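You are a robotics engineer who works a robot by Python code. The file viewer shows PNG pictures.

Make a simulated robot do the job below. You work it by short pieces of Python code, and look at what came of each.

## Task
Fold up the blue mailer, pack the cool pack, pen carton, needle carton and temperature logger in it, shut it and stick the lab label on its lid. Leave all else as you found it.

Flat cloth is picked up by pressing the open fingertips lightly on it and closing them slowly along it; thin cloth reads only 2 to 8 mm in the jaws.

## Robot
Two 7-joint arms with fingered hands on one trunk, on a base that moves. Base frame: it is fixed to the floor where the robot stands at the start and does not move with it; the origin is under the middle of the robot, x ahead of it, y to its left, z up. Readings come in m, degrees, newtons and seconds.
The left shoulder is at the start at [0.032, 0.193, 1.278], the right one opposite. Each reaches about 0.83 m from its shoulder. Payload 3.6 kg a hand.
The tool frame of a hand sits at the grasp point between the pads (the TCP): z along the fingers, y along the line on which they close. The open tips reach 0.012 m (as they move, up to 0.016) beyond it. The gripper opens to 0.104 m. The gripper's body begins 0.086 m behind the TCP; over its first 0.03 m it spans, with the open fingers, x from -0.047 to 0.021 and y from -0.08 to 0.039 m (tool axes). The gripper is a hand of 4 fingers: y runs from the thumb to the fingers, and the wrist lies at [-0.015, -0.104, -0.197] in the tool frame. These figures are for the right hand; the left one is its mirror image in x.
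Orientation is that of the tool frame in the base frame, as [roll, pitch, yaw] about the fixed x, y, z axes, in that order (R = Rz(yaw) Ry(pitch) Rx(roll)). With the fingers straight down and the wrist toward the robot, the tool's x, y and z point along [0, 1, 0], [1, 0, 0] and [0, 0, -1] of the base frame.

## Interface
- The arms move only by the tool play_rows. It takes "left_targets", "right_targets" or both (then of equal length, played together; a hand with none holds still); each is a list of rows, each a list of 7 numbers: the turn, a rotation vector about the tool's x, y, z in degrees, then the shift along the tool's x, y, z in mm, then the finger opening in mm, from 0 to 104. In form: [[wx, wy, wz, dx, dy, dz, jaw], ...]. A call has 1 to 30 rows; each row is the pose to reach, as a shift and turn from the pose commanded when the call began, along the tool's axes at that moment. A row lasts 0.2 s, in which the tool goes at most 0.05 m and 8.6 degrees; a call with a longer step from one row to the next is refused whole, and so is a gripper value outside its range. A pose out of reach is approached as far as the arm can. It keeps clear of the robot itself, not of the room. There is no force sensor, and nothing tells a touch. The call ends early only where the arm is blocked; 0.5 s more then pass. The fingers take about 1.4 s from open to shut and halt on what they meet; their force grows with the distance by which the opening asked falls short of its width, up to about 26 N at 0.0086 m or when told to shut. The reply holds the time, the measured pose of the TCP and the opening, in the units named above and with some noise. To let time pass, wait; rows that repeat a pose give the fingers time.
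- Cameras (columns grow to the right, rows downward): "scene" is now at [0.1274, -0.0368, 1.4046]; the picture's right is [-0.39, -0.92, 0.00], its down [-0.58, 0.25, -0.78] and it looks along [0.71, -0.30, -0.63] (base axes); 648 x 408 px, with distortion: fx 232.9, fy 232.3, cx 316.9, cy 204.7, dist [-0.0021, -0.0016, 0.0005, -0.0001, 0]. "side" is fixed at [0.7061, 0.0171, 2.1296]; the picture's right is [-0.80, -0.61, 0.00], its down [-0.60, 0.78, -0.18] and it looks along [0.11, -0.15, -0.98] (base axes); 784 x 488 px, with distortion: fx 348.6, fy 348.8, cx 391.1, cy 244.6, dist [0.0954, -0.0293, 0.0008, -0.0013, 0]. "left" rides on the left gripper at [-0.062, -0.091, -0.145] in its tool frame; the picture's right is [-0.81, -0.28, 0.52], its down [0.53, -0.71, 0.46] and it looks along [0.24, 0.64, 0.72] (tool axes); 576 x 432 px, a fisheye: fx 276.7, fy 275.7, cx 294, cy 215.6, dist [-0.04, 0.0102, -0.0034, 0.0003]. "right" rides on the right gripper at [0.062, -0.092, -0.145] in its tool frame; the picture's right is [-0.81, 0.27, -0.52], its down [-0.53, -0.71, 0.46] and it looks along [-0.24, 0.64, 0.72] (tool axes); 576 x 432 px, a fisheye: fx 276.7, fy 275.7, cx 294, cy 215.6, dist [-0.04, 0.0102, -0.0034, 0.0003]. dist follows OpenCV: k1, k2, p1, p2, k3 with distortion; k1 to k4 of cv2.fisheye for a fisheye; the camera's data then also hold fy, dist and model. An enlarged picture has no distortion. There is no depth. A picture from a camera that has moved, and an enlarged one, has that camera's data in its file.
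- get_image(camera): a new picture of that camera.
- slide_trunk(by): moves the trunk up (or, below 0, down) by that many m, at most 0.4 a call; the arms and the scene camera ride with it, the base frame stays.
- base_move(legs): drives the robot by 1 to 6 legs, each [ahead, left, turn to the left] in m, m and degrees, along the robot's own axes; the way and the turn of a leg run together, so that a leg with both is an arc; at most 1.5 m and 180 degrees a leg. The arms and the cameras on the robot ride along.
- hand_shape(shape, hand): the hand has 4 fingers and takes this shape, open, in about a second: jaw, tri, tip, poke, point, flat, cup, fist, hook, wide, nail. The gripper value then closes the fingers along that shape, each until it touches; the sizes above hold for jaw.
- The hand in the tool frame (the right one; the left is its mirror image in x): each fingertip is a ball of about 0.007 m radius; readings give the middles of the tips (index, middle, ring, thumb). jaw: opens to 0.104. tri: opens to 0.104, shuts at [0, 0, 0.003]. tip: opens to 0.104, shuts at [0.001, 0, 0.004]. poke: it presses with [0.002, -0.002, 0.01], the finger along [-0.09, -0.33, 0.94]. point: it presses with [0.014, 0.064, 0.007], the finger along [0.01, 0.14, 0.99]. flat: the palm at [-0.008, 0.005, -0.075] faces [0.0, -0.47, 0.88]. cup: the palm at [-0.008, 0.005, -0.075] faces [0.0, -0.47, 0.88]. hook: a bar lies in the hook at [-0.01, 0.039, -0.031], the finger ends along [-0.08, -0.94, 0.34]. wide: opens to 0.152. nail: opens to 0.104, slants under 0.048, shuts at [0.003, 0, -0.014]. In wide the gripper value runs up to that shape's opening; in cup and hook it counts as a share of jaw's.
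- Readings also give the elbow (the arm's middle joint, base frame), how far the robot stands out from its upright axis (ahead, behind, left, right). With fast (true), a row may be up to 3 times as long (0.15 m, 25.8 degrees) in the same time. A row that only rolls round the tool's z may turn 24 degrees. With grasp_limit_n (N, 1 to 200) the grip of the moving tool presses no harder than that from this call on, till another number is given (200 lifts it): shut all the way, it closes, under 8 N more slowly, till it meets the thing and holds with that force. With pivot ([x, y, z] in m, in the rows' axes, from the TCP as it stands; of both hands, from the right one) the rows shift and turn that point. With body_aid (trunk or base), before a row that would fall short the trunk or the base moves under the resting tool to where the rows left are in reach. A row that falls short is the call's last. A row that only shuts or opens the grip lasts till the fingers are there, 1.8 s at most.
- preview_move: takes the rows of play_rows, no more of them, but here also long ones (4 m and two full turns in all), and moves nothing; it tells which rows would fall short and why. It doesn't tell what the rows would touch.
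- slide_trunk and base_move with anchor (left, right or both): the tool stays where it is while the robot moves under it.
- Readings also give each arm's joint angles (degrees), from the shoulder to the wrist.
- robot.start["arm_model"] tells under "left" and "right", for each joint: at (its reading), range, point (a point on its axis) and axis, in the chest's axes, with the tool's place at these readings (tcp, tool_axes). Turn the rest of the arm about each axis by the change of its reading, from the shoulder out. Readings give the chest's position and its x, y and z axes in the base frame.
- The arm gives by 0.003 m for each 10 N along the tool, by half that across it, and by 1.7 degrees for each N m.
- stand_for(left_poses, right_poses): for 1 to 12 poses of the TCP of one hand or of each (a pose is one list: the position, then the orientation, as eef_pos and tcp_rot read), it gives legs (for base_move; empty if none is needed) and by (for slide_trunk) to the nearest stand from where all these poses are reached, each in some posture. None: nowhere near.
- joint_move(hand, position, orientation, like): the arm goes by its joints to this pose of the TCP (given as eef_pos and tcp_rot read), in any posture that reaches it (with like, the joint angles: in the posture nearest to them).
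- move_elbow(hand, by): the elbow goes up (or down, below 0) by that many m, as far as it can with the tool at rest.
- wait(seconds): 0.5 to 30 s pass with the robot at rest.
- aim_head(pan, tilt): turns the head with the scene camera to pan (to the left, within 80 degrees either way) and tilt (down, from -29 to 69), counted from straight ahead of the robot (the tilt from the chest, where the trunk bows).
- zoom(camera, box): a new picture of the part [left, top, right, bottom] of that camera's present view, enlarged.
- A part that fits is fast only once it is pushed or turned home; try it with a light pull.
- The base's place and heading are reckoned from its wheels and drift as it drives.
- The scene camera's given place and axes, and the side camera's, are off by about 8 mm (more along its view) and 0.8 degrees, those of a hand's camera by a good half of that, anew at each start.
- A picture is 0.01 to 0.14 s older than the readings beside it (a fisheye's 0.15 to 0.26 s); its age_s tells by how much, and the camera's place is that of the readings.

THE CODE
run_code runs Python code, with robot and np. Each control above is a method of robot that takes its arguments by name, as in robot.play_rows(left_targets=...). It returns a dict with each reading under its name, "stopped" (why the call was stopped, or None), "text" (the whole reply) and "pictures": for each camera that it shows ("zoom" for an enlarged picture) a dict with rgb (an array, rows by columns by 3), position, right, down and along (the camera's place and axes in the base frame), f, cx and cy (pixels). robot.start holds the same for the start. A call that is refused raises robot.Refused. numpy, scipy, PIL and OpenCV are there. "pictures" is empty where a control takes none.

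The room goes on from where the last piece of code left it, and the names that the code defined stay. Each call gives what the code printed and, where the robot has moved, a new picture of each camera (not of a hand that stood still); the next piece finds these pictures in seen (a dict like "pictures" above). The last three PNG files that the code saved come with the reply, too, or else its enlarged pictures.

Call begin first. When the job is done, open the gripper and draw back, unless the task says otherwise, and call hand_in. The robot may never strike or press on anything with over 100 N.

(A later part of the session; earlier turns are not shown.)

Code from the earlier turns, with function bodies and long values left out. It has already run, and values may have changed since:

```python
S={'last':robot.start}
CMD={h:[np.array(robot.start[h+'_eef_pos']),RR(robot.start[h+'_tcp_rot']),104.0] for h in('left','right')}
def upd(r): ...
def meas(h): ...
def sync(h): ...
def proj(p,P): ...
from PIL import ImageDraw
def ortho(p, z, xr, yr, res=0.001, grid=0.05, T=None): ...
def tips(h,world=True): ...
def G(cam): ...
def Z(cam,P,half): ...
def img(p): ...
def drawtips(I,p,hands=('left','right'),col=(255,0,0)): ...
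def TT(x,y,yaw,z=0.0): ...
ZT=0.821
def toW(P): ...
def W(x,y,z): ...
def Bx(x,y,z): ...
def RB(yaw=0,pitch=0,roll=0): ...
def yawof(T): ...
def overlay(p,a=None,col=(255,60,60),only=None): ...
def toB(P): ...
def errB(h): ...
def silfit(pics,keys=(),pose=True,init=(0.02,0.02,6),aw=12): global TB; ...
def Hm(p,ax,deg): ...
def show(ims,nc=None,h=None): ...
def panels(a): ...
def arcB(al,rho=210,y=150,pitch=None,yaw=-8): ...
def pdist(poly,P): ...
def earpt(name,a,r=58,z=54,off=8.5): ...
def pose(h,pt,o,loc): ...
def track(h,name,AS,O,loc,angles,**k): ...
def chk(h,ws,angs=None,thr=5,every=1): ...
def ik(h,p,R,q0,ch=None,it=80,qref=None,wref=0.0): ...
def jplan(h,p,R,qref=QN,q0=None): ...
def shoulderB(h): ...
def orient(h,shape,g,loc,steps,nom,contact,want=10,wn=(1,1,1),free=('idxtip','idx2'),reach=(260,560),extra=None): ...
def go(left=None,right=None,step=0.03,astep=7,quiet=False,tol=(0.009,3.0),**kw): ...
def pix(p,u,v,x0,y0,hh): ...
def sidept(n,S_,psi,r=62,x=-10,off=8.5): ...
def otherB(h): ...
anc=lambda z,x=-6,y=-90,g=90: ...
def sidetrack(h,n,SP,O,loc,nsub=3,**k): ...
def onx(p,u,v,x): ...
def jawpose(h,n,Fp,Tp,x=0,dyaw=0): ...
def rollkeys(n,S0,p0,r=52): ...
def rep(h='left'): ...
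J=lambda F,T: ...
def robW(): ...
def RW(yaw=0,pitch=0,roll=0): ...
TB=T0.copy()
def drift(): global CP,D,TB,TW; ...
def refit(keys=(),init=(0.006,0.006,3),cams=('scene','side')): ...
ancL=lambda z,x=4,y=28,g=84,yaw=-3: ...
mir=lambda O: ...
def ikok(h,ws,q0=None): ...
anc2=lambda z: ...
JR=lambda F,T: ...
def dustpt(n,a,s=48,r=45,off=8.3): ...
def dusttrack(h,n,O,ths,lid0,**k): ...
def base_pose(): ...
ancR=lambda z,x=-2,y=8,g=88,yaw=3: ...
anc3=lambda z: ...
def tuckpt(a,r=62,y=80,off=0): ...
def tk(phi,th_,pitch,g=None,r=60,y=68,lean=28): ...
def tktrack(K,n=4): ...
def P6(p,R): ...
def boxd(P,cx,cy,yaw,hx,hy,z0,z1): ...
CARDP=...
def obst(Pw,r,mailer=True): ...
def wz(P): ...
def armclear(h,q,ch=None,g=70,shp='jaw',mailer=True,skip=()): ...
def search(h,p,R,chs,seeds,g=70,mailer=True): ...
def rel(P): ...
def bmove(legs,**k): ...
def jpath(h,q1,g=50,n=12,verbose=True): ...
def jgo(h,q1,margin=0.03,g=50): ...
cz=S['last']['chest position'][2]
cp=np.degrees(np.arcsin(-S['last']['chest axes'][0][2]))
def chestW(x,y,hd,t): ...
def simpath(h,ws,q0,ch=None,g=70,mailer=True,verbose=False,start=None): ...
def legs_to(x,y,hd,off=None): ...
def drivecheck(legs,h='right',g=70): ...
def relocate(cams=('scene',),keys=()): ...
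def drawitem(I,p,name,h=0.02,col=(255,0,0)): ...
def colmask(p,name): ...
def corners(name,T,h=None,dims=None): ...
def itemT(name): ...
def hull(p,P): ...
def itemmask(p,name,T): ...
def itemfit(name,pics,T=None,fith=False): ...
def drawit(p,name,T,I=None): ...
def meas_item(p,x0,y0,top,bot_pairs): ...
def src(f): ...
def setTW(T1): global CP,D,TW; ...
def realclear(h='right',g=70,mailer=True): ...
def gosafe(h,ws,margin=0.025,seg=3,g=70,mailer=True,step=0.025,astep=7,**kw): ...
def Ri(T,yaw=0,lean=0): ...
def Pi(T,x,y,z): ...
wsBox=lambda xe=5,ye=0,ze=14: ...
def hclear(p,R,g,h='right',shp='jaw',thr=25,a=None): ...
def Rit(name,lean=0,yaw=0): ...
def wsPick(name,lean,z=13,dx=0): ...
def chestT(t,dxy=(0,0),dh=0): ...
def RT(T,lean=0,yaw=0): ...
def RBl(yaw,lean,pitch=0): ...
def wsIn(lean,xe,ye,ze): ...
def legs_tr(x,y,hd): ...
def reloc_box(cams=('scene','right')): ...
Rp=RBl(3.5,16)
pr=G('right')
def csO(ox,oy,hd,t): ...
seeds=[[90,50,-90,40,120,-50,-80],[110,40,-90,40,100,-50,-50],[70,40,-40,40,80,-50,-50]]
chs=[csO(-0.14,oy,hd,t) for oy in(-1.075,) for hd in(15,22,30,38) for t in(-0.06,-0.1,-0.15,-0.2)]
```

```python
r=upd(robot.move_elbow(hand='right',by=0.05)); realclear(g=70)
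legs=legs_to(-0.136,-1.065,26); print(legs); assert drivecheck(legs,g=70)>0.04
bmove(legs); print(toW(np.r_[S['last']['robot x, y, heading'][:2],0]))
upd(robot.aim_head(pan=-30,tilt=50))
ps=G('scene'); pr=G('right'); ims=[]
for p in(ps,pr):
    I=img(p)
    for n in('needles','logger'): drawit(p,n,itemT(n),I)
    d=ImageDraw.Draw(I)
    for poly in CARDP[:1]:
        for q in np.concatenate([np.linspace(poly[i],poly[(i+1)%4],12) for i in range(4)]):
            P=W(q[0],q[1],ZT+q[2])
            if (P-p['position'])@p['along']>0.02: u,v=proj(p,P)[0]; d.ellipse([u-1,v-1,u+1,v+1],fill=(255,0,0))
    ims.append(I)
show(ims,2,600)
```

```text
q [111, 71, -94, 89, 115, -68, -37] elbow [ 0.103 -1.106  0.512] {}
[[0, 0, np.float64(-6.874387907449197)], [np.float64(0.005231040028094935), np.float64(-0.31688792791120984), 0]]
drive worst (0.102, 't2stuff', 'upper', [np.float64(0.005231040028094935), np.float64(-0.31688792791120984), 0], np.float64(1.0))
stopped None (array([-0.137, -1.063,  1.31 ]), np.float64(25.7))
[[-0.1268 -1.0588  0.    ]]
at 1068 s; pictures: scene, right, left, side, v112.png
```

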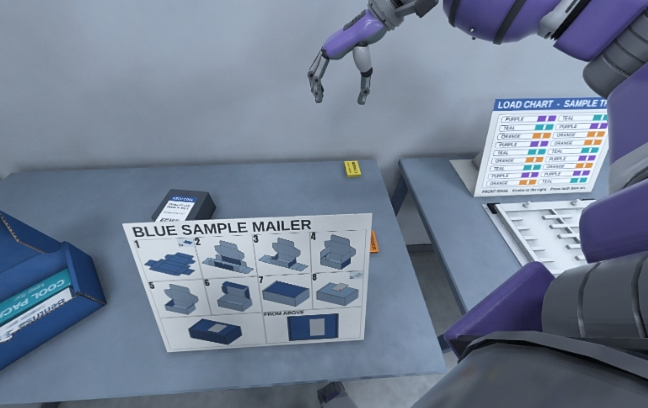

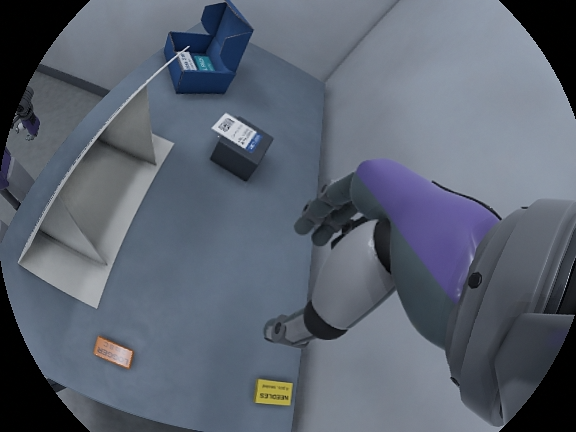

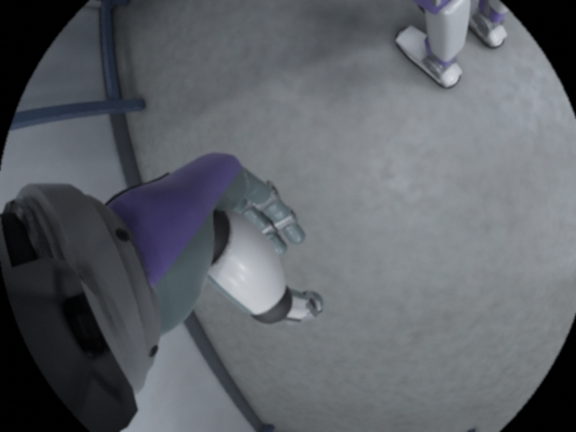

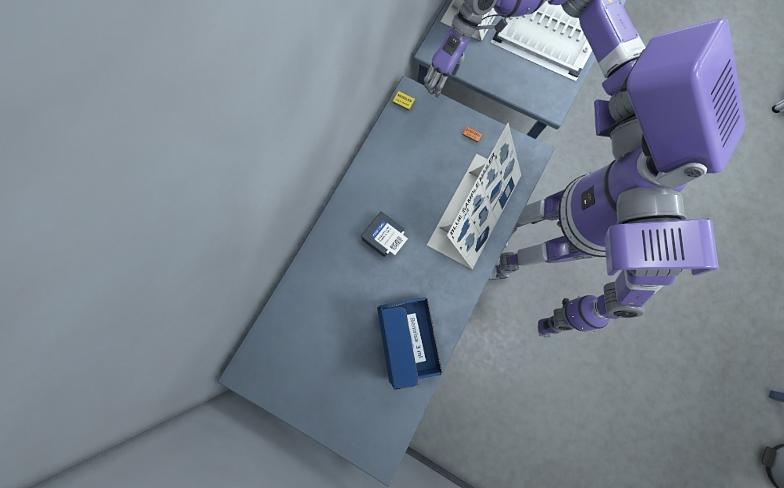

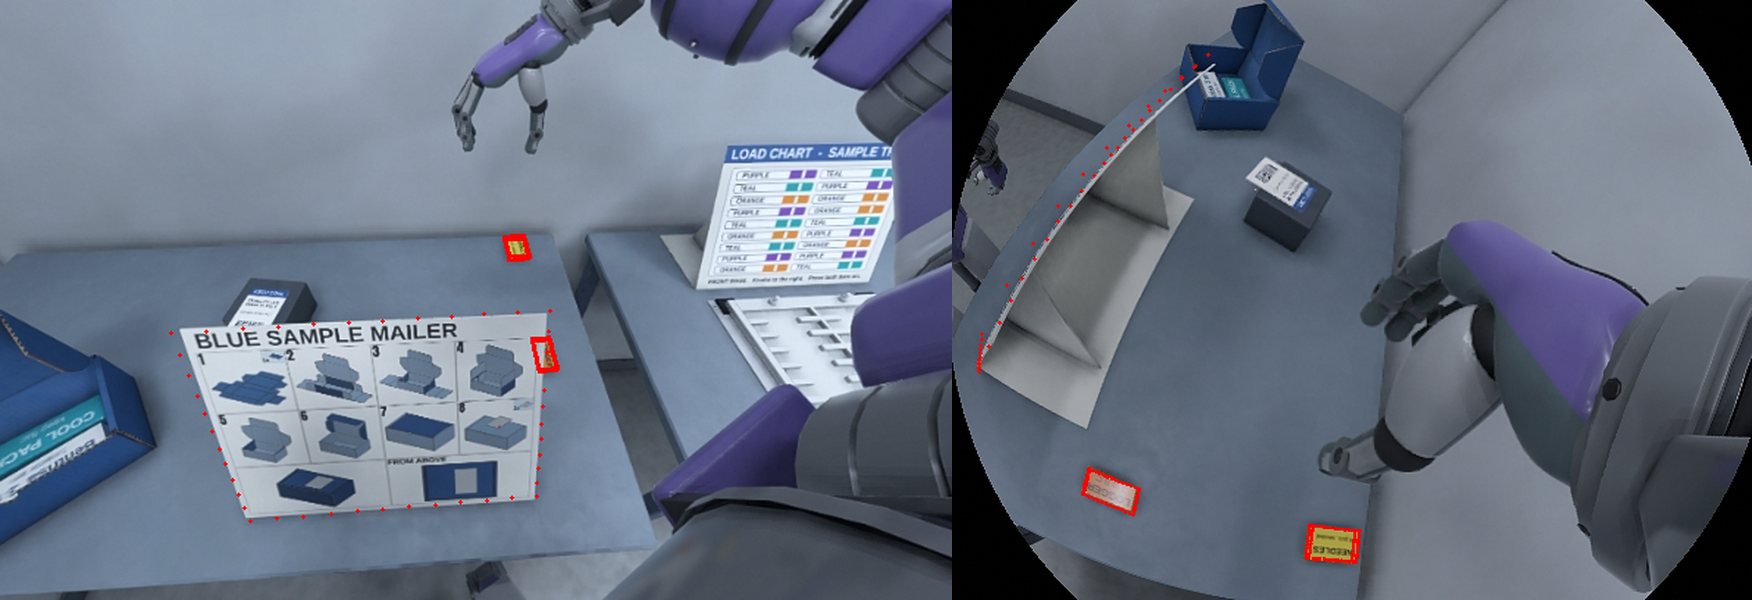

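```python
gosafe('right',[(W(0.47,-1.10,ZT+0.37),Rit('needles',8),70)],g=70,margin=0.04)
for by in(-0.05,-0.06,-0.055):
    r=upd(robot.slide_trunk(by=by)); sync('left'); sync('right'); print(r['stopped'],robW()[:2],wz(meas('right')[0][None]).round(3)); m=realclear(g=70)
    if r['stopped'] or m<0.04: break
```

```text
q [109, 60, -90, 78, 116, -69, -51] elbow [ 0.236 -1.381  0.519] {}
None (array([-0.103, -1.049,  1.261]), np.float64(25.7)) [[ 0.474 -1.103  0.321]]
q [86, 59, -39, 88, 95, -87, -42] elbow [ 0.265 -1.371  0.383] {}
None (array([-0.083, -1.038,  1.196]), np.float64(25.7)) [[ 0.473 -1.101  0.262]]
q [83, 54, -21, 94, 89, -97, -39] elbow [ 0.282 -1.35   0.282] {'card': (0.055, 'upper')}
None (array([-0.073, -1.034,  1.142]), np.float64(25.7)) [[ 0.472 -1.101  0.206]]
q [84, 53, -16, 96, 87, -100, -38] elbow [ 0.289 -1.344  0.218] {'card': (0.033, 'upper')}
at 1073 s; pictures: scene, right, left, side
```

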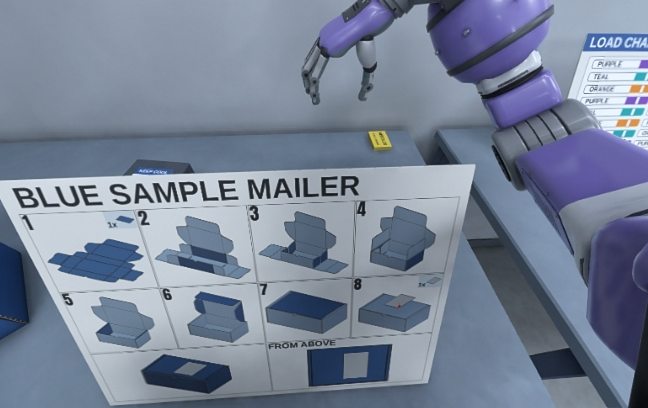

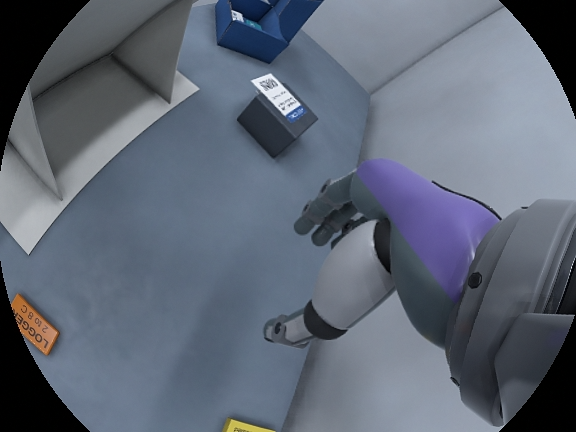

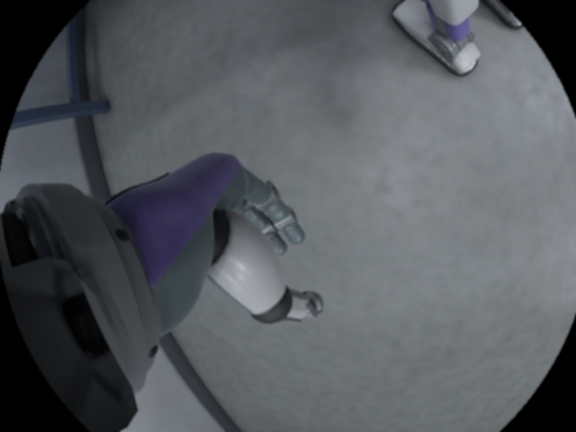

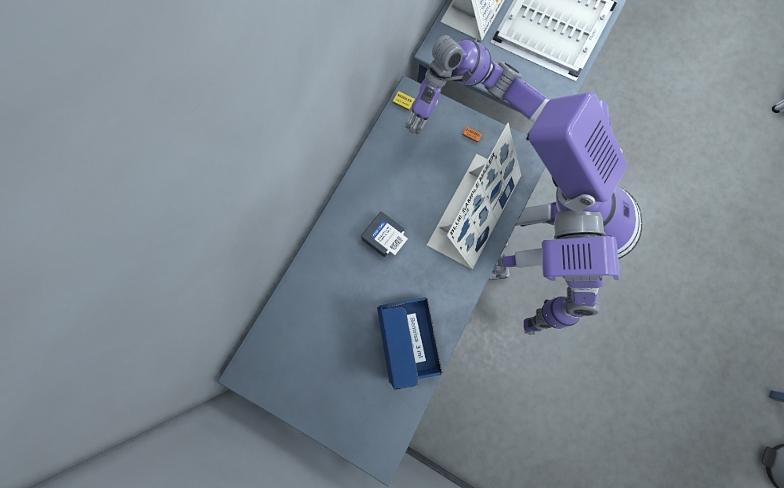

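```python
r=upd(robot.move_elbow(hand='right',by=0.13)); print(r['stopped']); realclear(g=70)
T=itemT('needles'); R=Rit('needles',15)
ws=[(W(0.53,-1.20,ZT+0.15),R,70),(W(0.575,-1.24,ZT+0.10),R,70),(Pi(T,0,8,50),R,70),(Pi(T,0,8,13),R,70)]
r=simpath('right',ws,S['last']['right_joint angles'],g=70,start=tuple(CMD['right']),verbose=True); print(r[0]); assert r[0][0]>0.035
gosafe('right',ws[:2],g=70,margin=0.035,seg=2)
pz=Z('right',Pi(T,0,0,10),90)
show([ortho(pz,ZT+0.0123,(-0.05,0.05),(-0.06,0.06),res=0.0002,grid=0.01,T=T),drawit(pz,'needles',T)],2,500)
```

```text
None
q [137, 72, -93, 96, 115, -68, -44] elbow [ 0.261 -1.406  0.343] {'card': (0.078, 'upper'), 't2stuff': (0.084, 'upper')}
0 [130, 79, -95, 86, 118, -64, -68] elb [ 0.24 -1.43  0.32] {'t2stuff': (0.057, 'upper')}
1 [123, 74, -97, 67, 126, -64, -85] elb [ 0.26 -1.41  0.31] {'card': (0.076, 'upper'), 'bwall': (0.072, 'ringtip'), 't2stuff': (0.078, 'upper')}
2 [115, 66, -96, 51, 134, -64, -98] elb [ 0.28 -1.38  0.29] {'card': (0.058, 'upper'), 'bwall': (0.043, 'ringtip')}
3 [110, 64, -96, 48, 137, -61, -102] elb [ 0.29 -1.37  0.28] {'card': (0.051, 'upper'), 'bwall': (0.043, 'ringtip'), 'table': (0.066, 'ring0')}
(0.043, 'bwall', 'ringtip', 3)
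q [127, 79, -92, 86, 117, -65, -68] elbow [ 0.237 -1.433  0.319] {'card': (0.085, 'upper'), 't2stuff': (0.057, 'upper')}
q [121, 74, -94, 67, 126, -65, -85] elbow [ 0.256 -1.412  0.308] {'card': (0.077, 'upper'), 'bwall': (0.074, 'ringtip'), 't2stuff': (0.078, 'upper')}
at 1079 s; pictures: scene, right, side, v113.png
```

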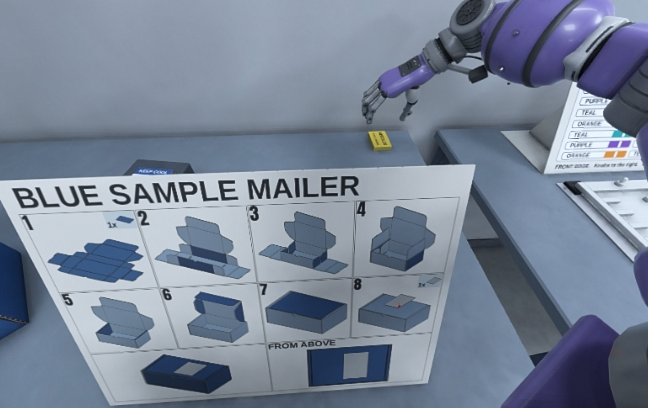

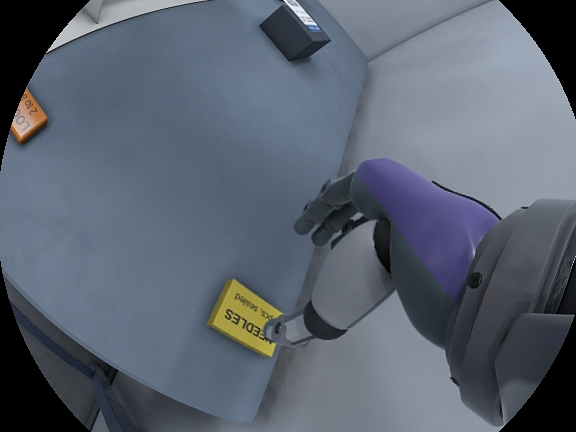

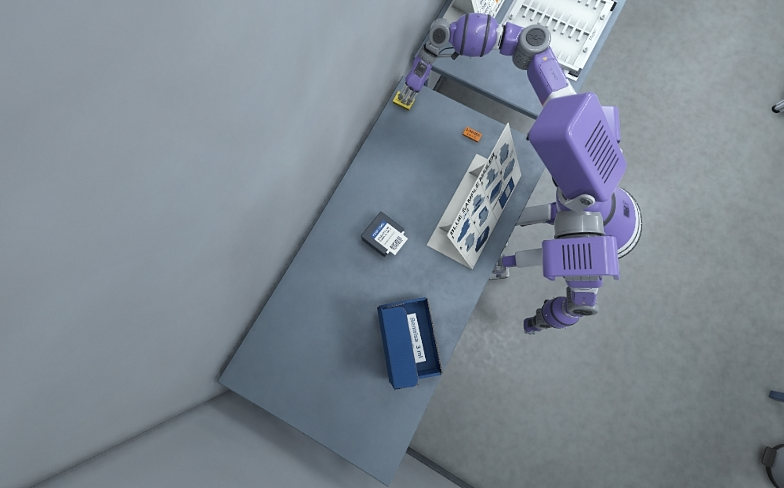

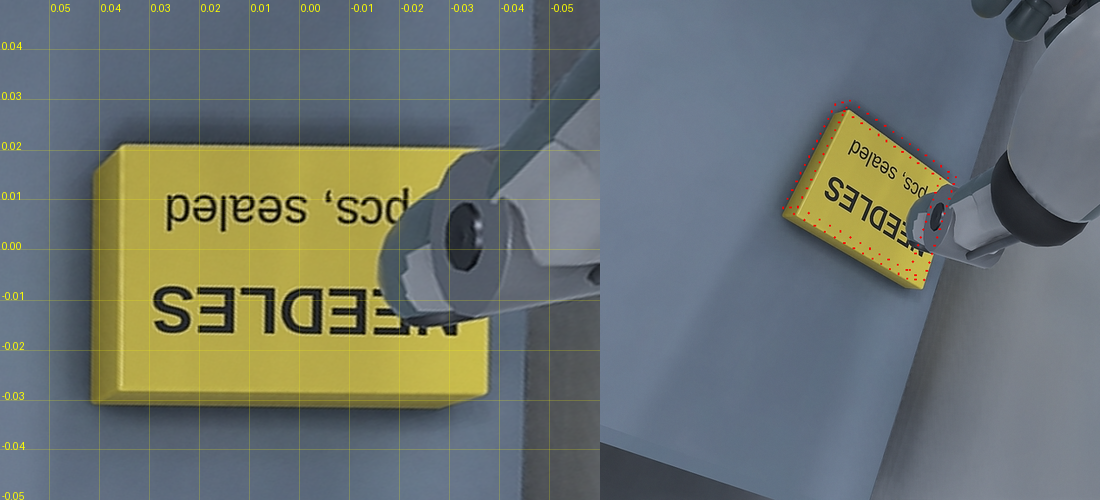

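```python
Tn=itemT('needles')@TT(-0.004,-0.0005,-0.5); Rg=RT(Tn,13)
ws=[(Pi(Tn,0,4,50),Rg,70),(Pi(Tn,0,4,18),Rg,70)]
r=simpath('right',ws,S['last']['right_joint angles'],g=70,start=tuple(CMD['right'])); print(r); assert r[0][0]>0.03
gosafe('right',ws,g=70,margin=0.028,step=0.012,seg=3)
print(errB('right'),(tips('right')-[0,0,ZT])[:,2].round(4))
dz=(tips('right')[:,2].min()-ZT)*1000-7.8
go(right=[(Pi(Tn,0,4,18-dz),Rg,70)],step=0.004); print((tips('right')-[0,0,ZT])[:,2].round(4))
pz=Z('right',meas('right')[0],110); show([drawtips(drawit(pz,'needles',Tn),pz,('right',))],1,700)
```

```text
((0.038, 'bwall', 'ringtip', 1), 28, [[114, 62, -93, 43, 133, -69, -99], [109, 60, -92, 39, 136, -67, -102]])
q [116, 62, -96, 43, 136, -68, -99] elbow [ 0.293 -1.363  0.288] {'card': (0.047, 'upper'), 'bwall': (0.036, 'ringtip')}
q [110, 61, -95, 40, 137, -66, -103] elbow [ 0.296 -1.356  0.273] {'card': (0.042, 'upper'), 'bwall': (0.036, 'ringtip'), 'table': (0.07, 'ring0')}
[ 2.   0.6 -0.9] [0.0117 0.0161 0.0239 0.0139]
right err [ 1.4 -0.3 -1. ] 0.5 deg gap 0.0689 q [110, 60, -94, 40, 138, -66, -103]
[0.0077 0.0121 0.0199 0.0099]
at 1082 s; pictures: scene, right, side, v114.png
```

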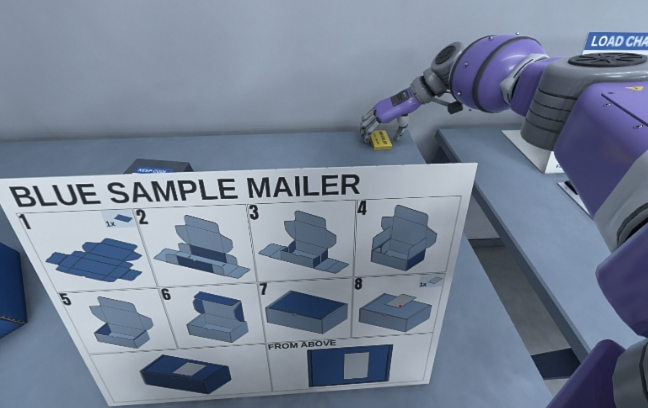

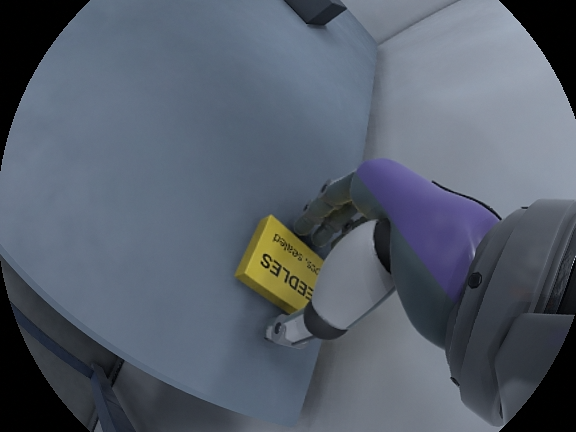

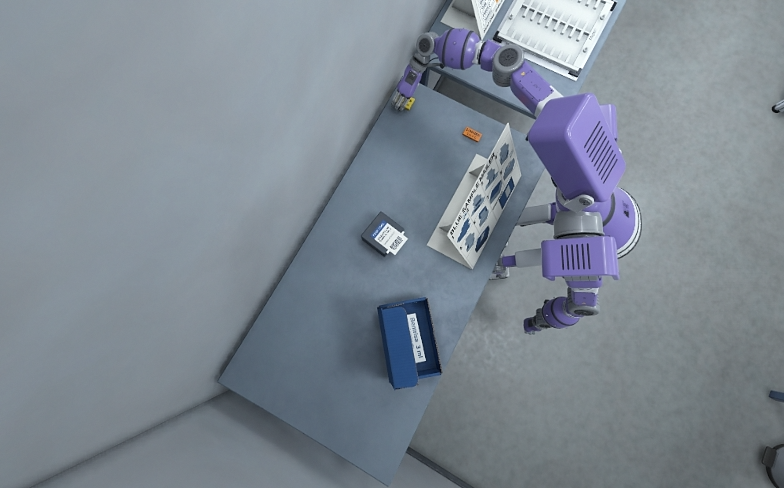

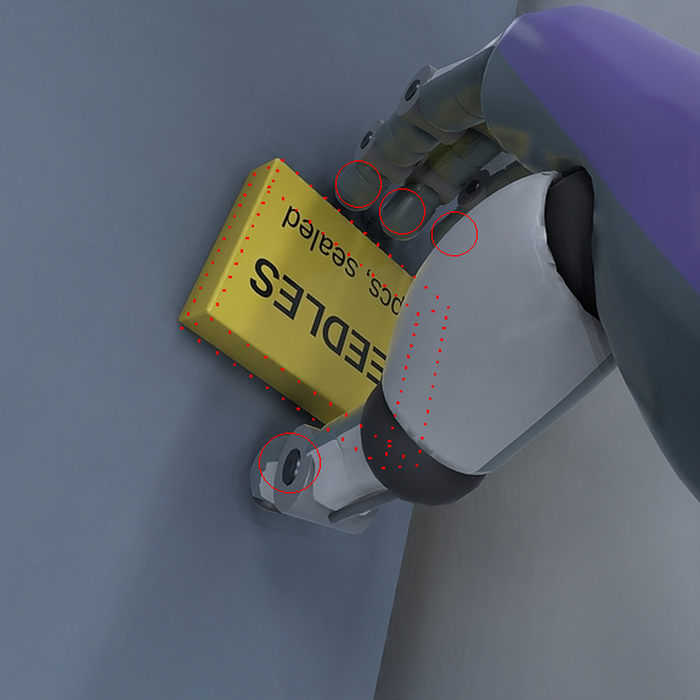

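```python
go(right=[(None,None,58)]); go(right=[(None,None,0)],grasp_limit_n=9)
pg,Rgm=meas('right'); print(S['last']['right_finger_gap'],(tips('right')-[0,0,ZT])[:,2].round(4),'TCP z',pg[2]-ZT)
HELD=dict(name='needles',dz=pg[2]-ZT,lean=13)
assert S['last']['right_finger_gap']>0.04
gosafe('right',[(Pi(Tn,0,12,54),Rg,None)],g=50,step=0.008,seg=6)
print(S['last']['right_finger_gap'])
pz=Z('right',meas('right')[0],110); show([drawtips(img(pz),pz,('right',))],1,700)
```

```text
right err [ 1.2 -0.3 -0.8] 0.4 deg gap 0.0569 q [110, 60, -94, 40, 138, -66, -103]
right err [ 1.2 -0.3 -0.8] 0.4 deg gap 0.0447 q [110, 60, -94, 40, 138, -66, -103]
0.0447 [0.0075 0.0117 0.0201 0.0107] TCP z 0.01330000000000009
q [115, 65, -94, 49, 133, -67, -96] elbow [ 0.285 -1.376  0.289] {'card': (0.055, 'upper'), 'bwall': (0.045, 'ringtip')}
0.0435
at 1086 s; pictures: scene, right, side, v115.png
```

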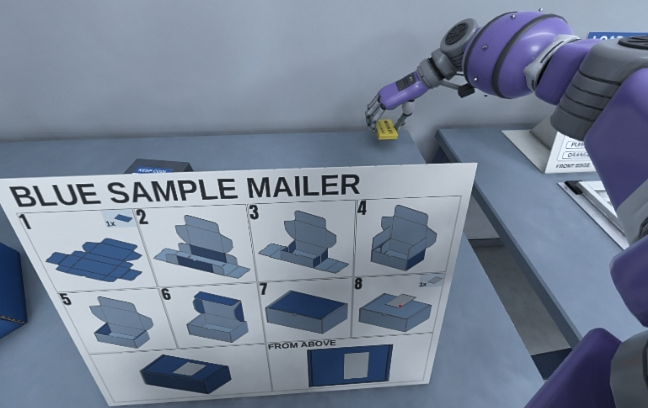

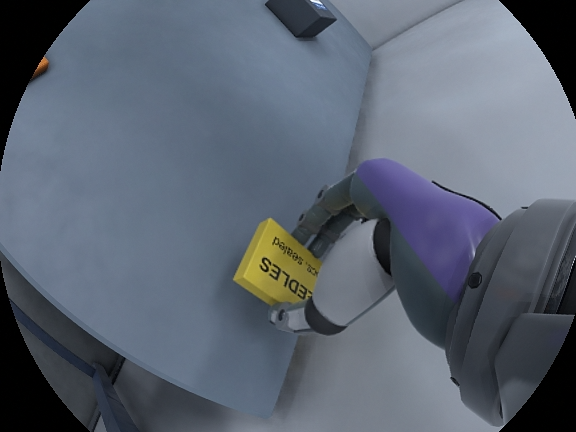

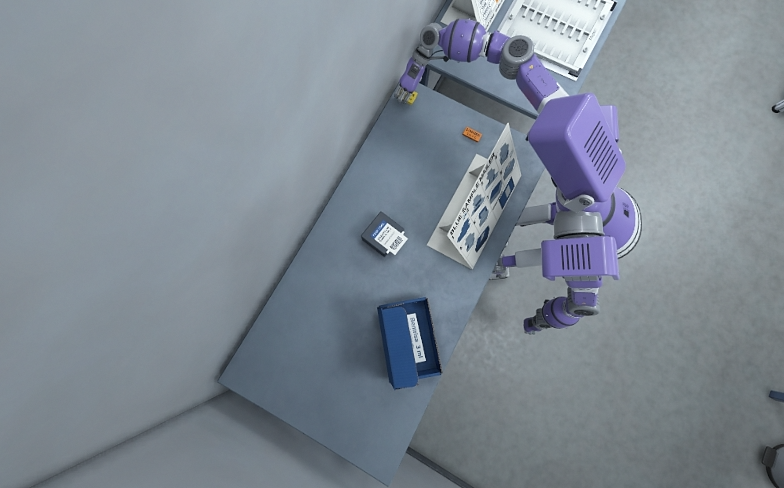

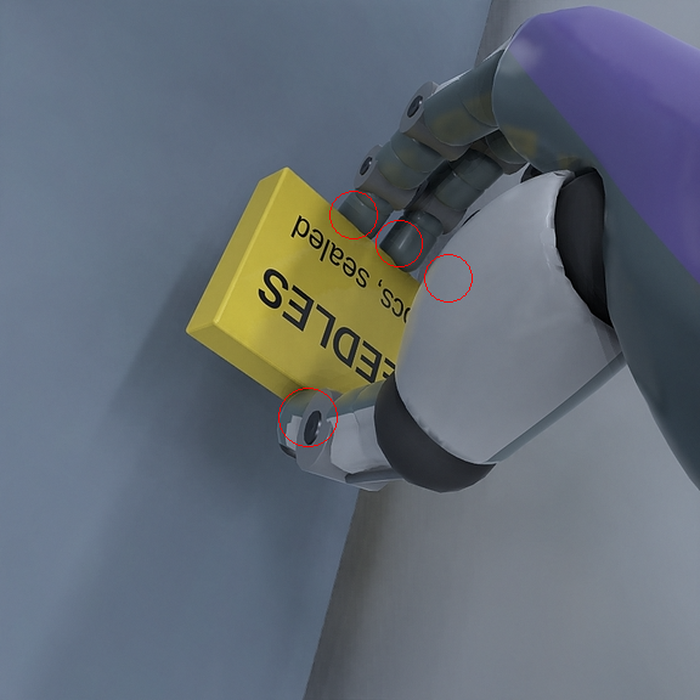

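```python
gosafe('right',[(W(0.55,-1.21,ZT+0.12),Rg,None),(W(0.47,-1.13,ZT+0.19),RT(Tn,13,-4),None)],g=50,step=0.02,seg=3,margin=0.035)
print(S['last']['right_finger_gap'])
for by in(0.06,0.06,0.048):
    r=upd(robot.slide_trunk(by=by)); sync('left'); sync('right'); print(r['stopped'],robW()[:2],wz(meas('right')[0][None]).round(3),r['right_finger_gap']); m=realclear(g=50)
    if r['stopped'] or m<0.04 or r['right_finger_gap']<0.038: break
pz=Z('right',meas('right')[0],110); show([drawtips(img(pz),pz,('right',))],1,500)
```

```text
q [125, 76, -95, 77, 122, -63, -75] elbow [ 0.25  -1.419  0.317] {'card': (0.08, 'upper'), 't2stuff': (0.071, 'upper')}
q [132, 79, -90, 104, 107, -64, -41] elbow [ 0.234 -1.434  0.329] {'card': (0.088, 'upper'), 't2stuff': (0.056, 'upper')}
0.0431
None (array([-0.084, -1.04 ,  1.202]), np.float64(25.7)) [[ 0.471 -1.129  0.249]] 0.0431
q [87, 73, -42, 102, 98, -74, -39] elbow [ 0.24  -1.422  0.338] {'t2stuff': (0.068, 'upper')}
None (array([-0.106, -1.049,  1.267]), np.float64(25.7)) [[ 0.471 -1.13   0.307]] 0.043
q [70, 61, -26, 96, 88, -84, -41] elbow [ 0.24  -1.394  0.362] {}
None (array([-0.138, -1.066,  1.312]), np.float64(25.7)) [[ 0.471 -1.13   0.355]] 0.0431
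q [64, 52, -23, 87, 82, -90, -45] elbow [ 0.23  -1.369  0.397] {}
at 1095 s; pictures: scene, right, left, side, v116.png
```

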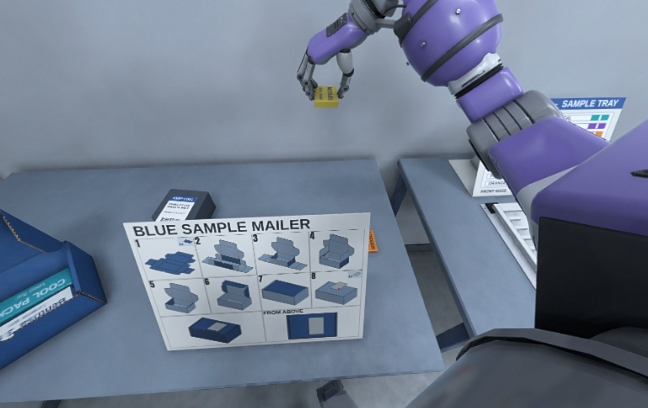

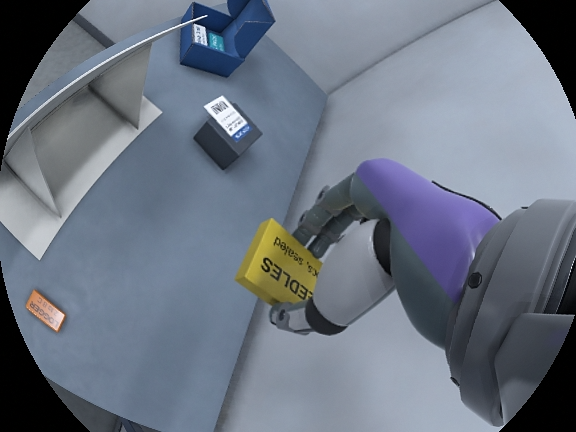

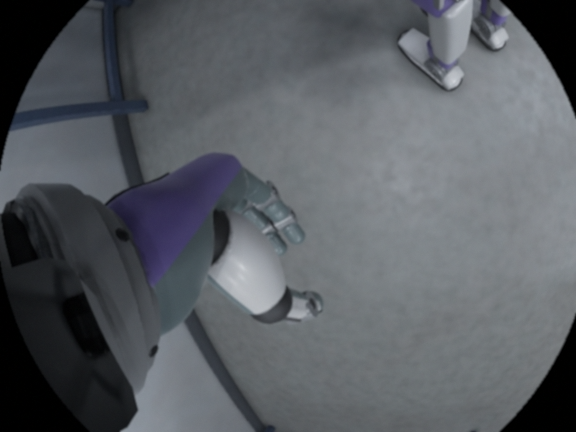

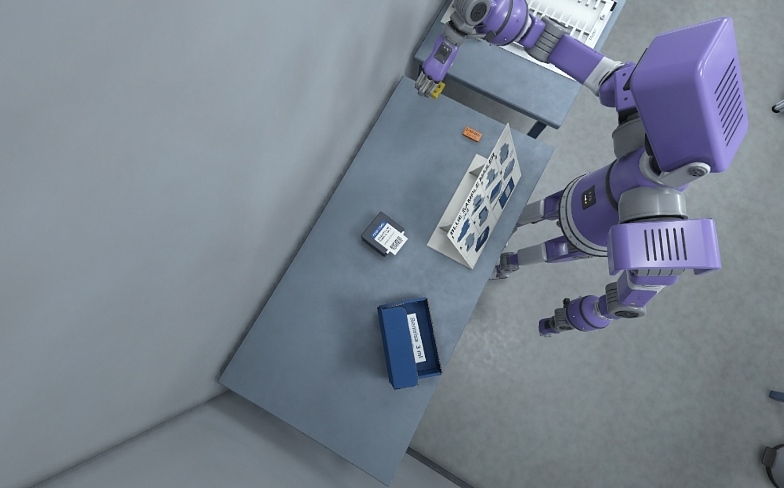

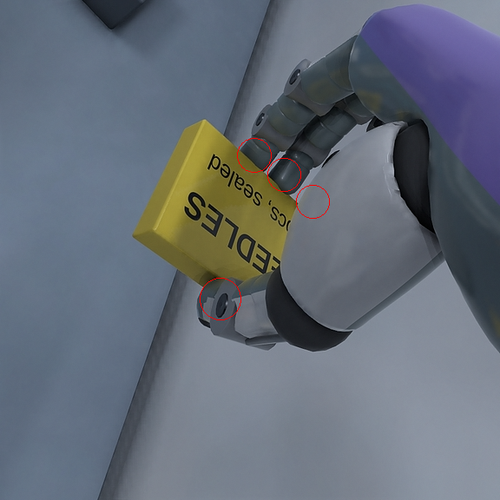

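```python
r=upd(robot.move_elbow(hand='right',by=0.11)); print(r['stopped']); realclear(g=50)
gosafe('right',[(W(0.47,-1.04,ZT+0.355),RT(Tn,13,-4),None)],g=50,step=0.025,seg=4,margin=0.035)
legs=legs_tr(-0.28,-0.78,33); print(legs); assert drivecheck(legs,g=50)>0.05
bmove(legs); upd(robot.aim_head(pan=5,tilt=48)); print(S['last']['right_finger_gap'])
reloc_box()
ws=wsIn(13,-21,-38,38)
r=simpath('right',ws,S['last']['right_joint angles'],g=50,mailer=False,start=tuple(CMD['right'])); print(r); assert r[0][0]>0.04
for w in ws[2:]: print(toB(w[0])[0].round(),hclear(w[0],w[1],56))
gosafe('right',[(w[0],w[1],None) for w in ws[:5]],g=50,mailer=False,astep=6,seg=4)
print(S['last']['right_finger_gap'])
T0=TB.copy(); pr=G('right'); silfit([pr,G('scene')],init=(0.004,0.004,1.5)); print('B shift',(np.linalg.inv(T0)@TB)[:2,3].round(4),yawof(TB)-yawof(T0))
zt=meas('right')[0][2]-HELD['dz']+0.0123; print(toB(meas('right')[0]))
show([overlay(pr),ortho(pr,ZT+0.0245,(-0.09,0.09),(-0.13,0.13),res=0.0004,grid=0.02,T=TB),ortho(pr,zt,(-0.09,0.09),(-0.13,0.13),res=0.0004,grid=0.02,T=TB)],3,450)
```

```text
None
q [102, 67, -84, 88, 107, -64, -47] elbow [ 0.216 -1.416  0.502] {}
q [104, 56, -87, 85, 102, -60, -37] elbow [ 0.247 -1.361  0.511] {}
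[[np.float64(-0.0038311669288510868), np.float64(0.3202846936020493), 0], [0, 0, np.float64(7.281265129961035)]]
drive worst (0.134, 'card', 'thbtip', [np.float64(-0.0038311669288510868), np.float64(0.3202846936020493), 0], np.float64(1.0))
stopped None (array([-0.277, -0.784,  1.312]), np.float64(33.1))
0.0431
silfit W [ 0.1731 -0.4365] yaw 38.1 {}
shift [ 0.006  -0.0036  0.    ] yaw 0.08
((0.087, 'card', 'fore', 7), 28, [[108, 50, -95, 91, 79, -58, 8], [109, 36, -98, 110, 59, -76, 59], [101, 17, -102, 102, 52, -83, 78], [93, 9, -106, 91, 45, -80, 84], [89, 11, -109, 84, 42, -72, 81], [85, 8, -110, 73, 41, -66, 77], [82, 6, -111, 69, 38, -63, 79], [79, 5, -112, 64, 37, -60, 79]])
[-80. -30. 250.]  tuck:mid1 21
[-72.   0. 170.] 
[-42. -38. 125.] 
[-18. -38.  95.]  F:thbtip 23
[-21. -38.  63.]  F:thb2 12
[-21. -38.  38.]  base:idxtip 22 F:thb2 11
q [106, 50, -93, 91, 78, -59, 7] elbow [ 0.15  -0.998  0.519] {}
q [107, 36, -96, 110, 59, -77, 58] elbow [ 0.155 -0.921  0.529] {}
q [100, 17, -101, 102, 51, -84, 78] elbow [ 0.136 -0.82   0.496] {}
q [92, 9, -105, 91, 44, -81, 83] elbow [ 0.114 -0.781  0.447] {}
q [88, 12, -108, 83, 41, -72, 80] elbow [ 0.118 -0.796  0.427] {}
0.0431
silfit W [ 0.1707 -0.4357] yaw 37.8 {}
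B shift [-0.0014  0.0021] -0.37459963067504987
[[-39.1526 -41.3149 124.1   ]]
at 1112 s; pictures: scene, right, left, side, v117.png
```

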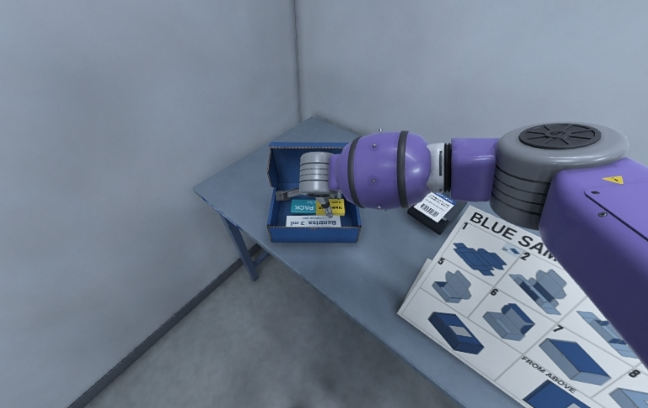

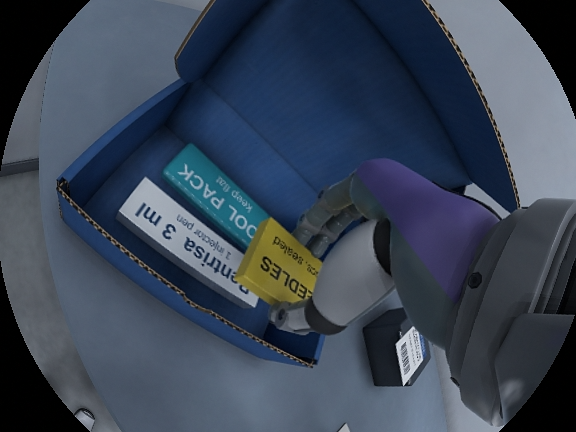

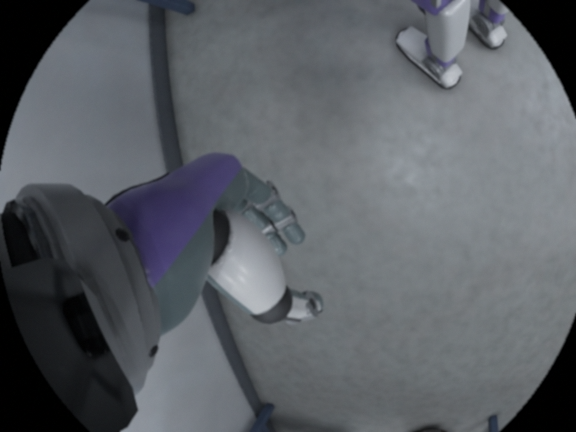

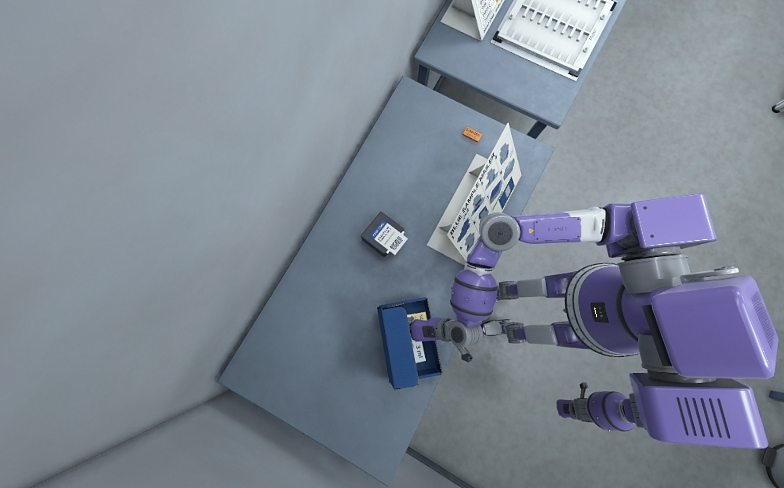

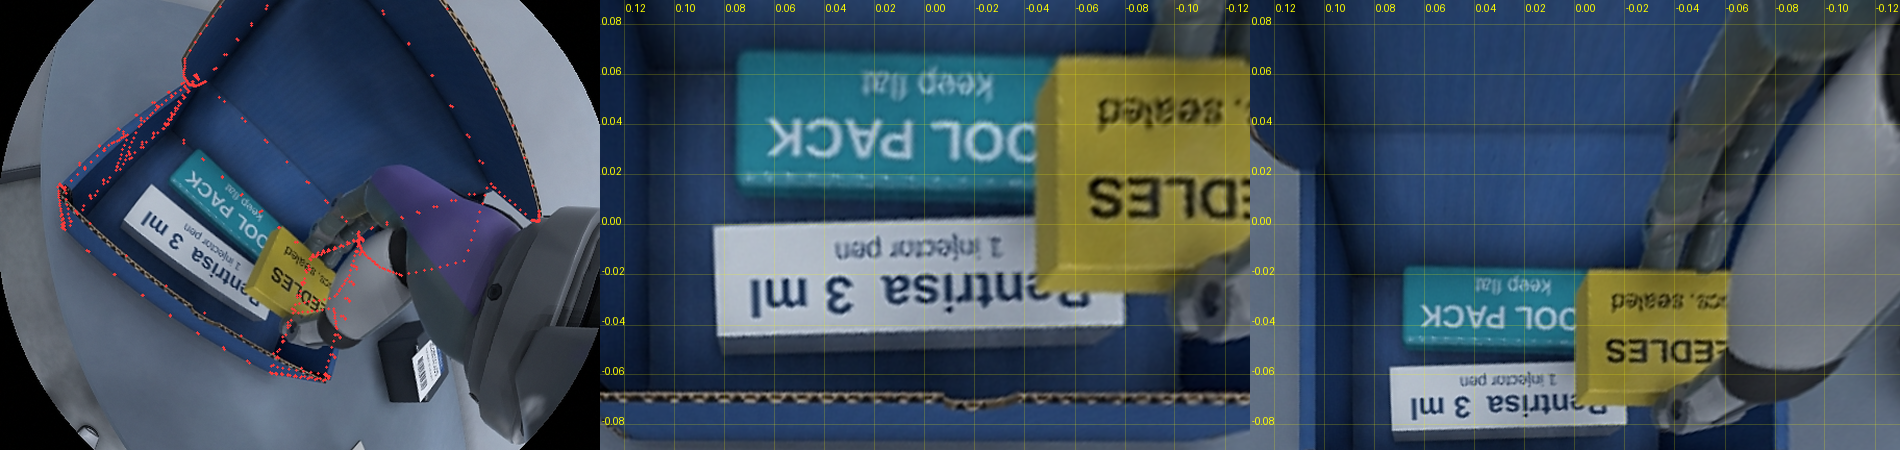

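```python
Rp=RBl(1,13)
gosafe('right',[(Bx(-20,-37,100),Rp,None),(Bx(-18,-37,48),Rp,None)],g=50,mailer=False,step=0.015,seg=4)
print(errB('right'))
for z in(42,39.5,38):
    go(right=[(Bx(-18,-37,z),Rp,None)],step=0.005); print(toB(tips('right')).round(1).tolist())
pr=G('right'); show([img(Z('right',meas('right')[0],120))],1,600)
```

```text
q [85, 8, -108, 74, 40, -67, 76] elbow [ 0.107 -0.783  0.41 ] {}
q [80, 5, -111, 65, 37, -61, 78] elbow [ 0.089 -0.773  0.38 ] {}
[-0.   0.2 -0.6]
right err [-1.3 -0.3 -1.9] 0.4 deg gap 0.0433 q [79, 4, -111, 64, 36, -61, 78]
[[9.5, -31.5, 34.0], [9.7, -48.3, 38.5], [2.4, -63.8, 46.8], [-50.3, -40.1, 37.4]]
right err [ 0.8 -0.8 -0.7] 0.5 deg gap 0.0432 q [78, 4, -111, 63, 36, -60, 77]
[[11.7, -32.0, 32.7], [11.9, -48.8, 37.2], [4.6, -64.3, 45.5], [-48.3, -39.0, 36.1]]
right err [ 0.2 -0.1 -0.7] 0.4 deg gap 0.0433 q [78, 4, -111, 63, 36, -60, 78]
[[11.2, -32.1, 32.2], [11.3, -48.1, 35.8], [4.0, -63.6, 44.1], [-48.8, -38.4, 34.5]]
at 1116 s; pictures: scene, right, side, v118.png
```

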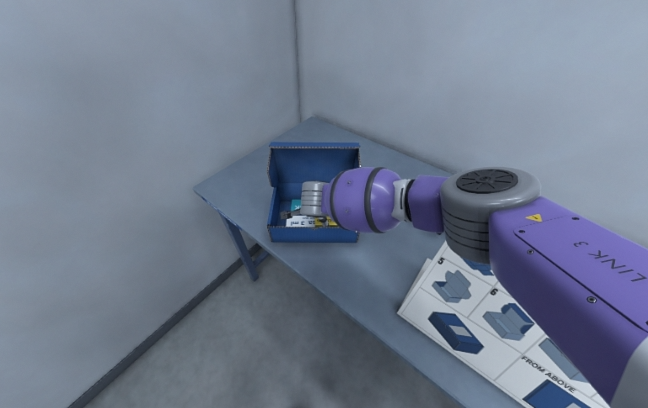

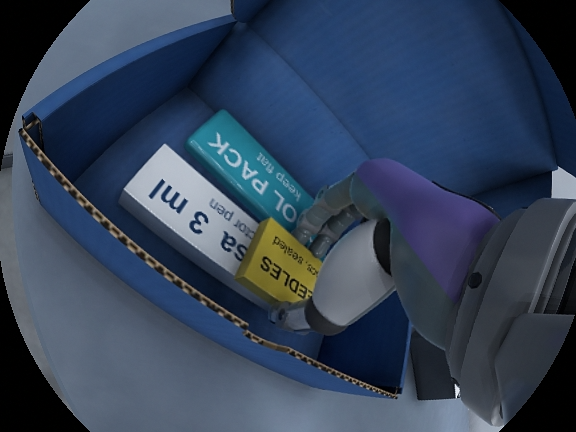

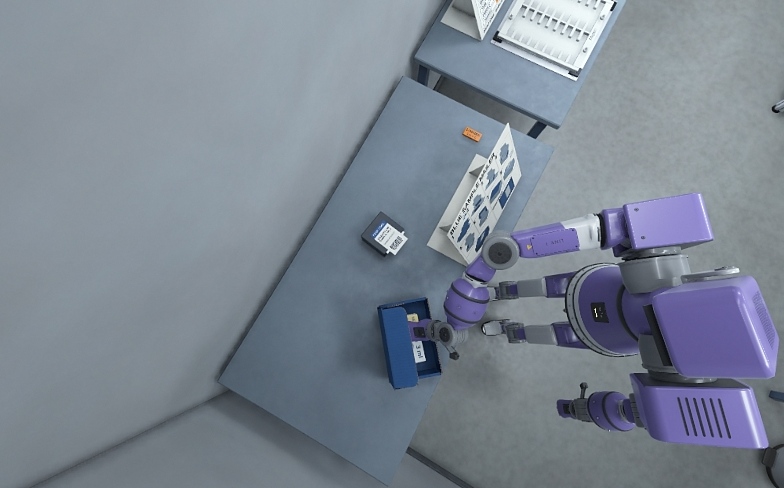

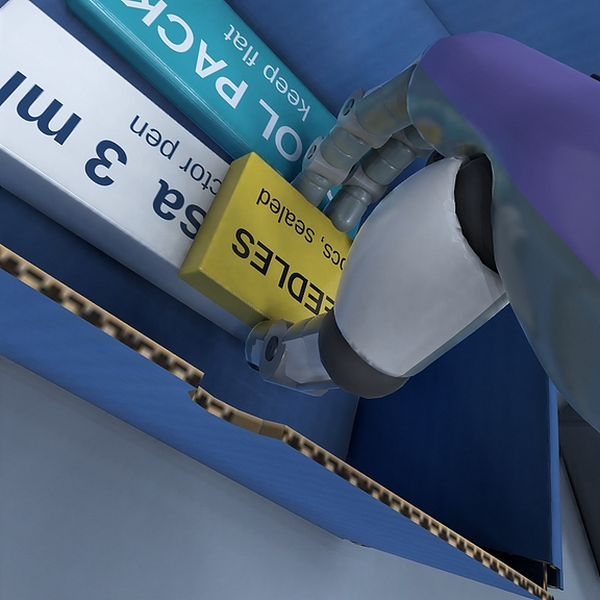

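```python
go(right=[(None,None,52)]); go(right=[(None,None,57)])
gosafe('right',[(Bx(-18,-37,65),Rp,57),(Bx(-20,-30,100),RBl(0,6),57),(Bx(-48,0,135),RBl(0,0),50)],g=57,mailer=False,step=0.015,seg=4)
pr=G('right'); show([ortho(pr,ZT+0.036,(-0.09,0.09),(-0.13,0.13),res=0.0003,grid=0.02,T=TB)])
gosafe('right',[(Bx(-72,0,175),RB(0),49),(Bx(-80,-30,255),RB(3),49),(Bx(-75,-120,320),RB(12),49),(Bx(-10,-260,350),RB(28),55),(W(0.30,-0.80,ZT+0.36),RW(85),55)],g=60,mailer=False,step=0.04,astep=8,seg=5)
show([overlay(Z('scene',Bx(0,0,60),70))],1,600)
qR=S['last']['right_joint angles']
seeds=[[90,50,-90,40,120,-50,-80],[110,40,-90,80,100,-50,-50],[70,40,-40,80,80,-50,-50]]
chs=[csO(ox,oy,hd,t) for ox,oy in((-0.127,-1.06),(-0.2,-1.1),(-0.24,-1.15)) for hd in(10,26) for t in(0.025,-0.03)]
for lean in(0,):
    res=search('right',Pi(itemT('logger'),0,0,12),Rit('logger',lean),chs,seeds,g=55)
    print('lean',lean,len(res)); seen_=set()
    for r in res:
        if r[3] in seen_: continue
        seen_.add(r[3]); print(r,'card %.3f'%armclear('right',r[4],chestW(*r[3]))['card'][0])
```

```text
right err [ 0.2  0.  -0.6] 0.5 deg gap 0.0518 q [78, 4, -111, 63, 36, -60, 78]
right err [ 0.2 -0.  -1.2] 0.4 deg gap 0.0554 q [78, 4, -111, 63, 36, -60, 78]
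q [81, 6, -109, 68, 37, -64, 77] elbow [ 0.095 -0.777  0.389] {}
q [84, 12, -106, 77, 40, -63, 80] elbow [ 0.115 -0.799  0.408] {'card': (0.088, 'fore')}
q [86, 15, -103, 88, 40, -66, 85] elbow [ 0.123 -0.812  0.417] {}
q [90, 17, -102, 97, 42, -72, 88] elbow [ 0.132 -0.82   0.439] {}
q [98, 25, -97, 107, 51, -75, 81] elbow [ 0.148 -0.861  0.484] {}
q [105, 42, -93, 110, 64, -67, 57] elbow [ 0.154 -0.954  0.515] {}
q [104, 50, -87, 83, 93, -60, 0] elbow [ 0.148 -0.997  0.509] {}
q [101, 72, -81, 90, 112, -71, -36] elbow [ 0.105 -1.103  0.501] {}
lean 0 33
(0.059, 't2stuff', 'upper', (-0.211, -1.102, 10, 0.025), [50, 39, -50, 58, 95, -65, -83], [0.05, -1.43, 0.3]) card 0.113
(0.029, 't2stuff', 'upper', (-0.138, -1.062, 10, 0.025), [37, 53, -48, 79, 98, -59, -78], [0.07, -1.46, 0.31]) card 0.110
(0.026, 't2stuff', 'upper', (-0.21, -1.105, 26, 0.025), [63, 67, -93, 74, 136, -39, -91], [0.12, -1.46, 0.39]) card 0.115
(0.025, 't2stuff', 'upper', (-0.137, -1.065, 26, 0.025), [62, 78, -101, 90, 141, -30, -97], [0.16, -1.47, 0.42]) card 0.107
(0.024, 't2stuff', 'upper', (-0.25, -1.155, 26, 0.025), [41, 50, -44, 63, 100, -58, -77], [0.07, -1.47, 0.31]) card 0.107
(0.015, 't2stuff', 'upper', (-0.214, -1.145, 10, -0.03), [64, 39, -49, 69, 90, -68, -69], [0.06, -1.48, 0.25]) card 0.111
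(0.013, 't2stuff', 'upper', (-0.174, -1.095, 10, -0.03), [56, 50, -46, 81, 93, -67, -69], [0.06, -1.48, 0.26]) card 0.113
(0.007, 't2stuff', 'upper', (-0.103, -1.048, 26, -0.03), [15, 91, -40, 105, 133, -30, -89], [0.15, -1.48, 0.41]) card 0.108
(-0.001, 't2stuff', 'upper', (-0.176, -1.088, 26, -0.03), [79, 79, -96, 92, 129, -38, -81], [0.12, -1.49, 0.38]) card 0.106
(-0.004, 't2stuff', 'upper', (-0.101, -1.055, 10, -0.03), [42, 64, -42, 97, 98, -59, -69], [0.08, -1.49, 0.29]) card 0.115
(-0.014, 't2stuff', 'upper', (-0.216, -1.138, 26, -0.03), [80, 69, -91, 84, 124, -41, -75], [0.12, -1.5, 0.36]) card 0.104
at 1128 s; pictures: scene, right, side, v119.png, v120.png
```

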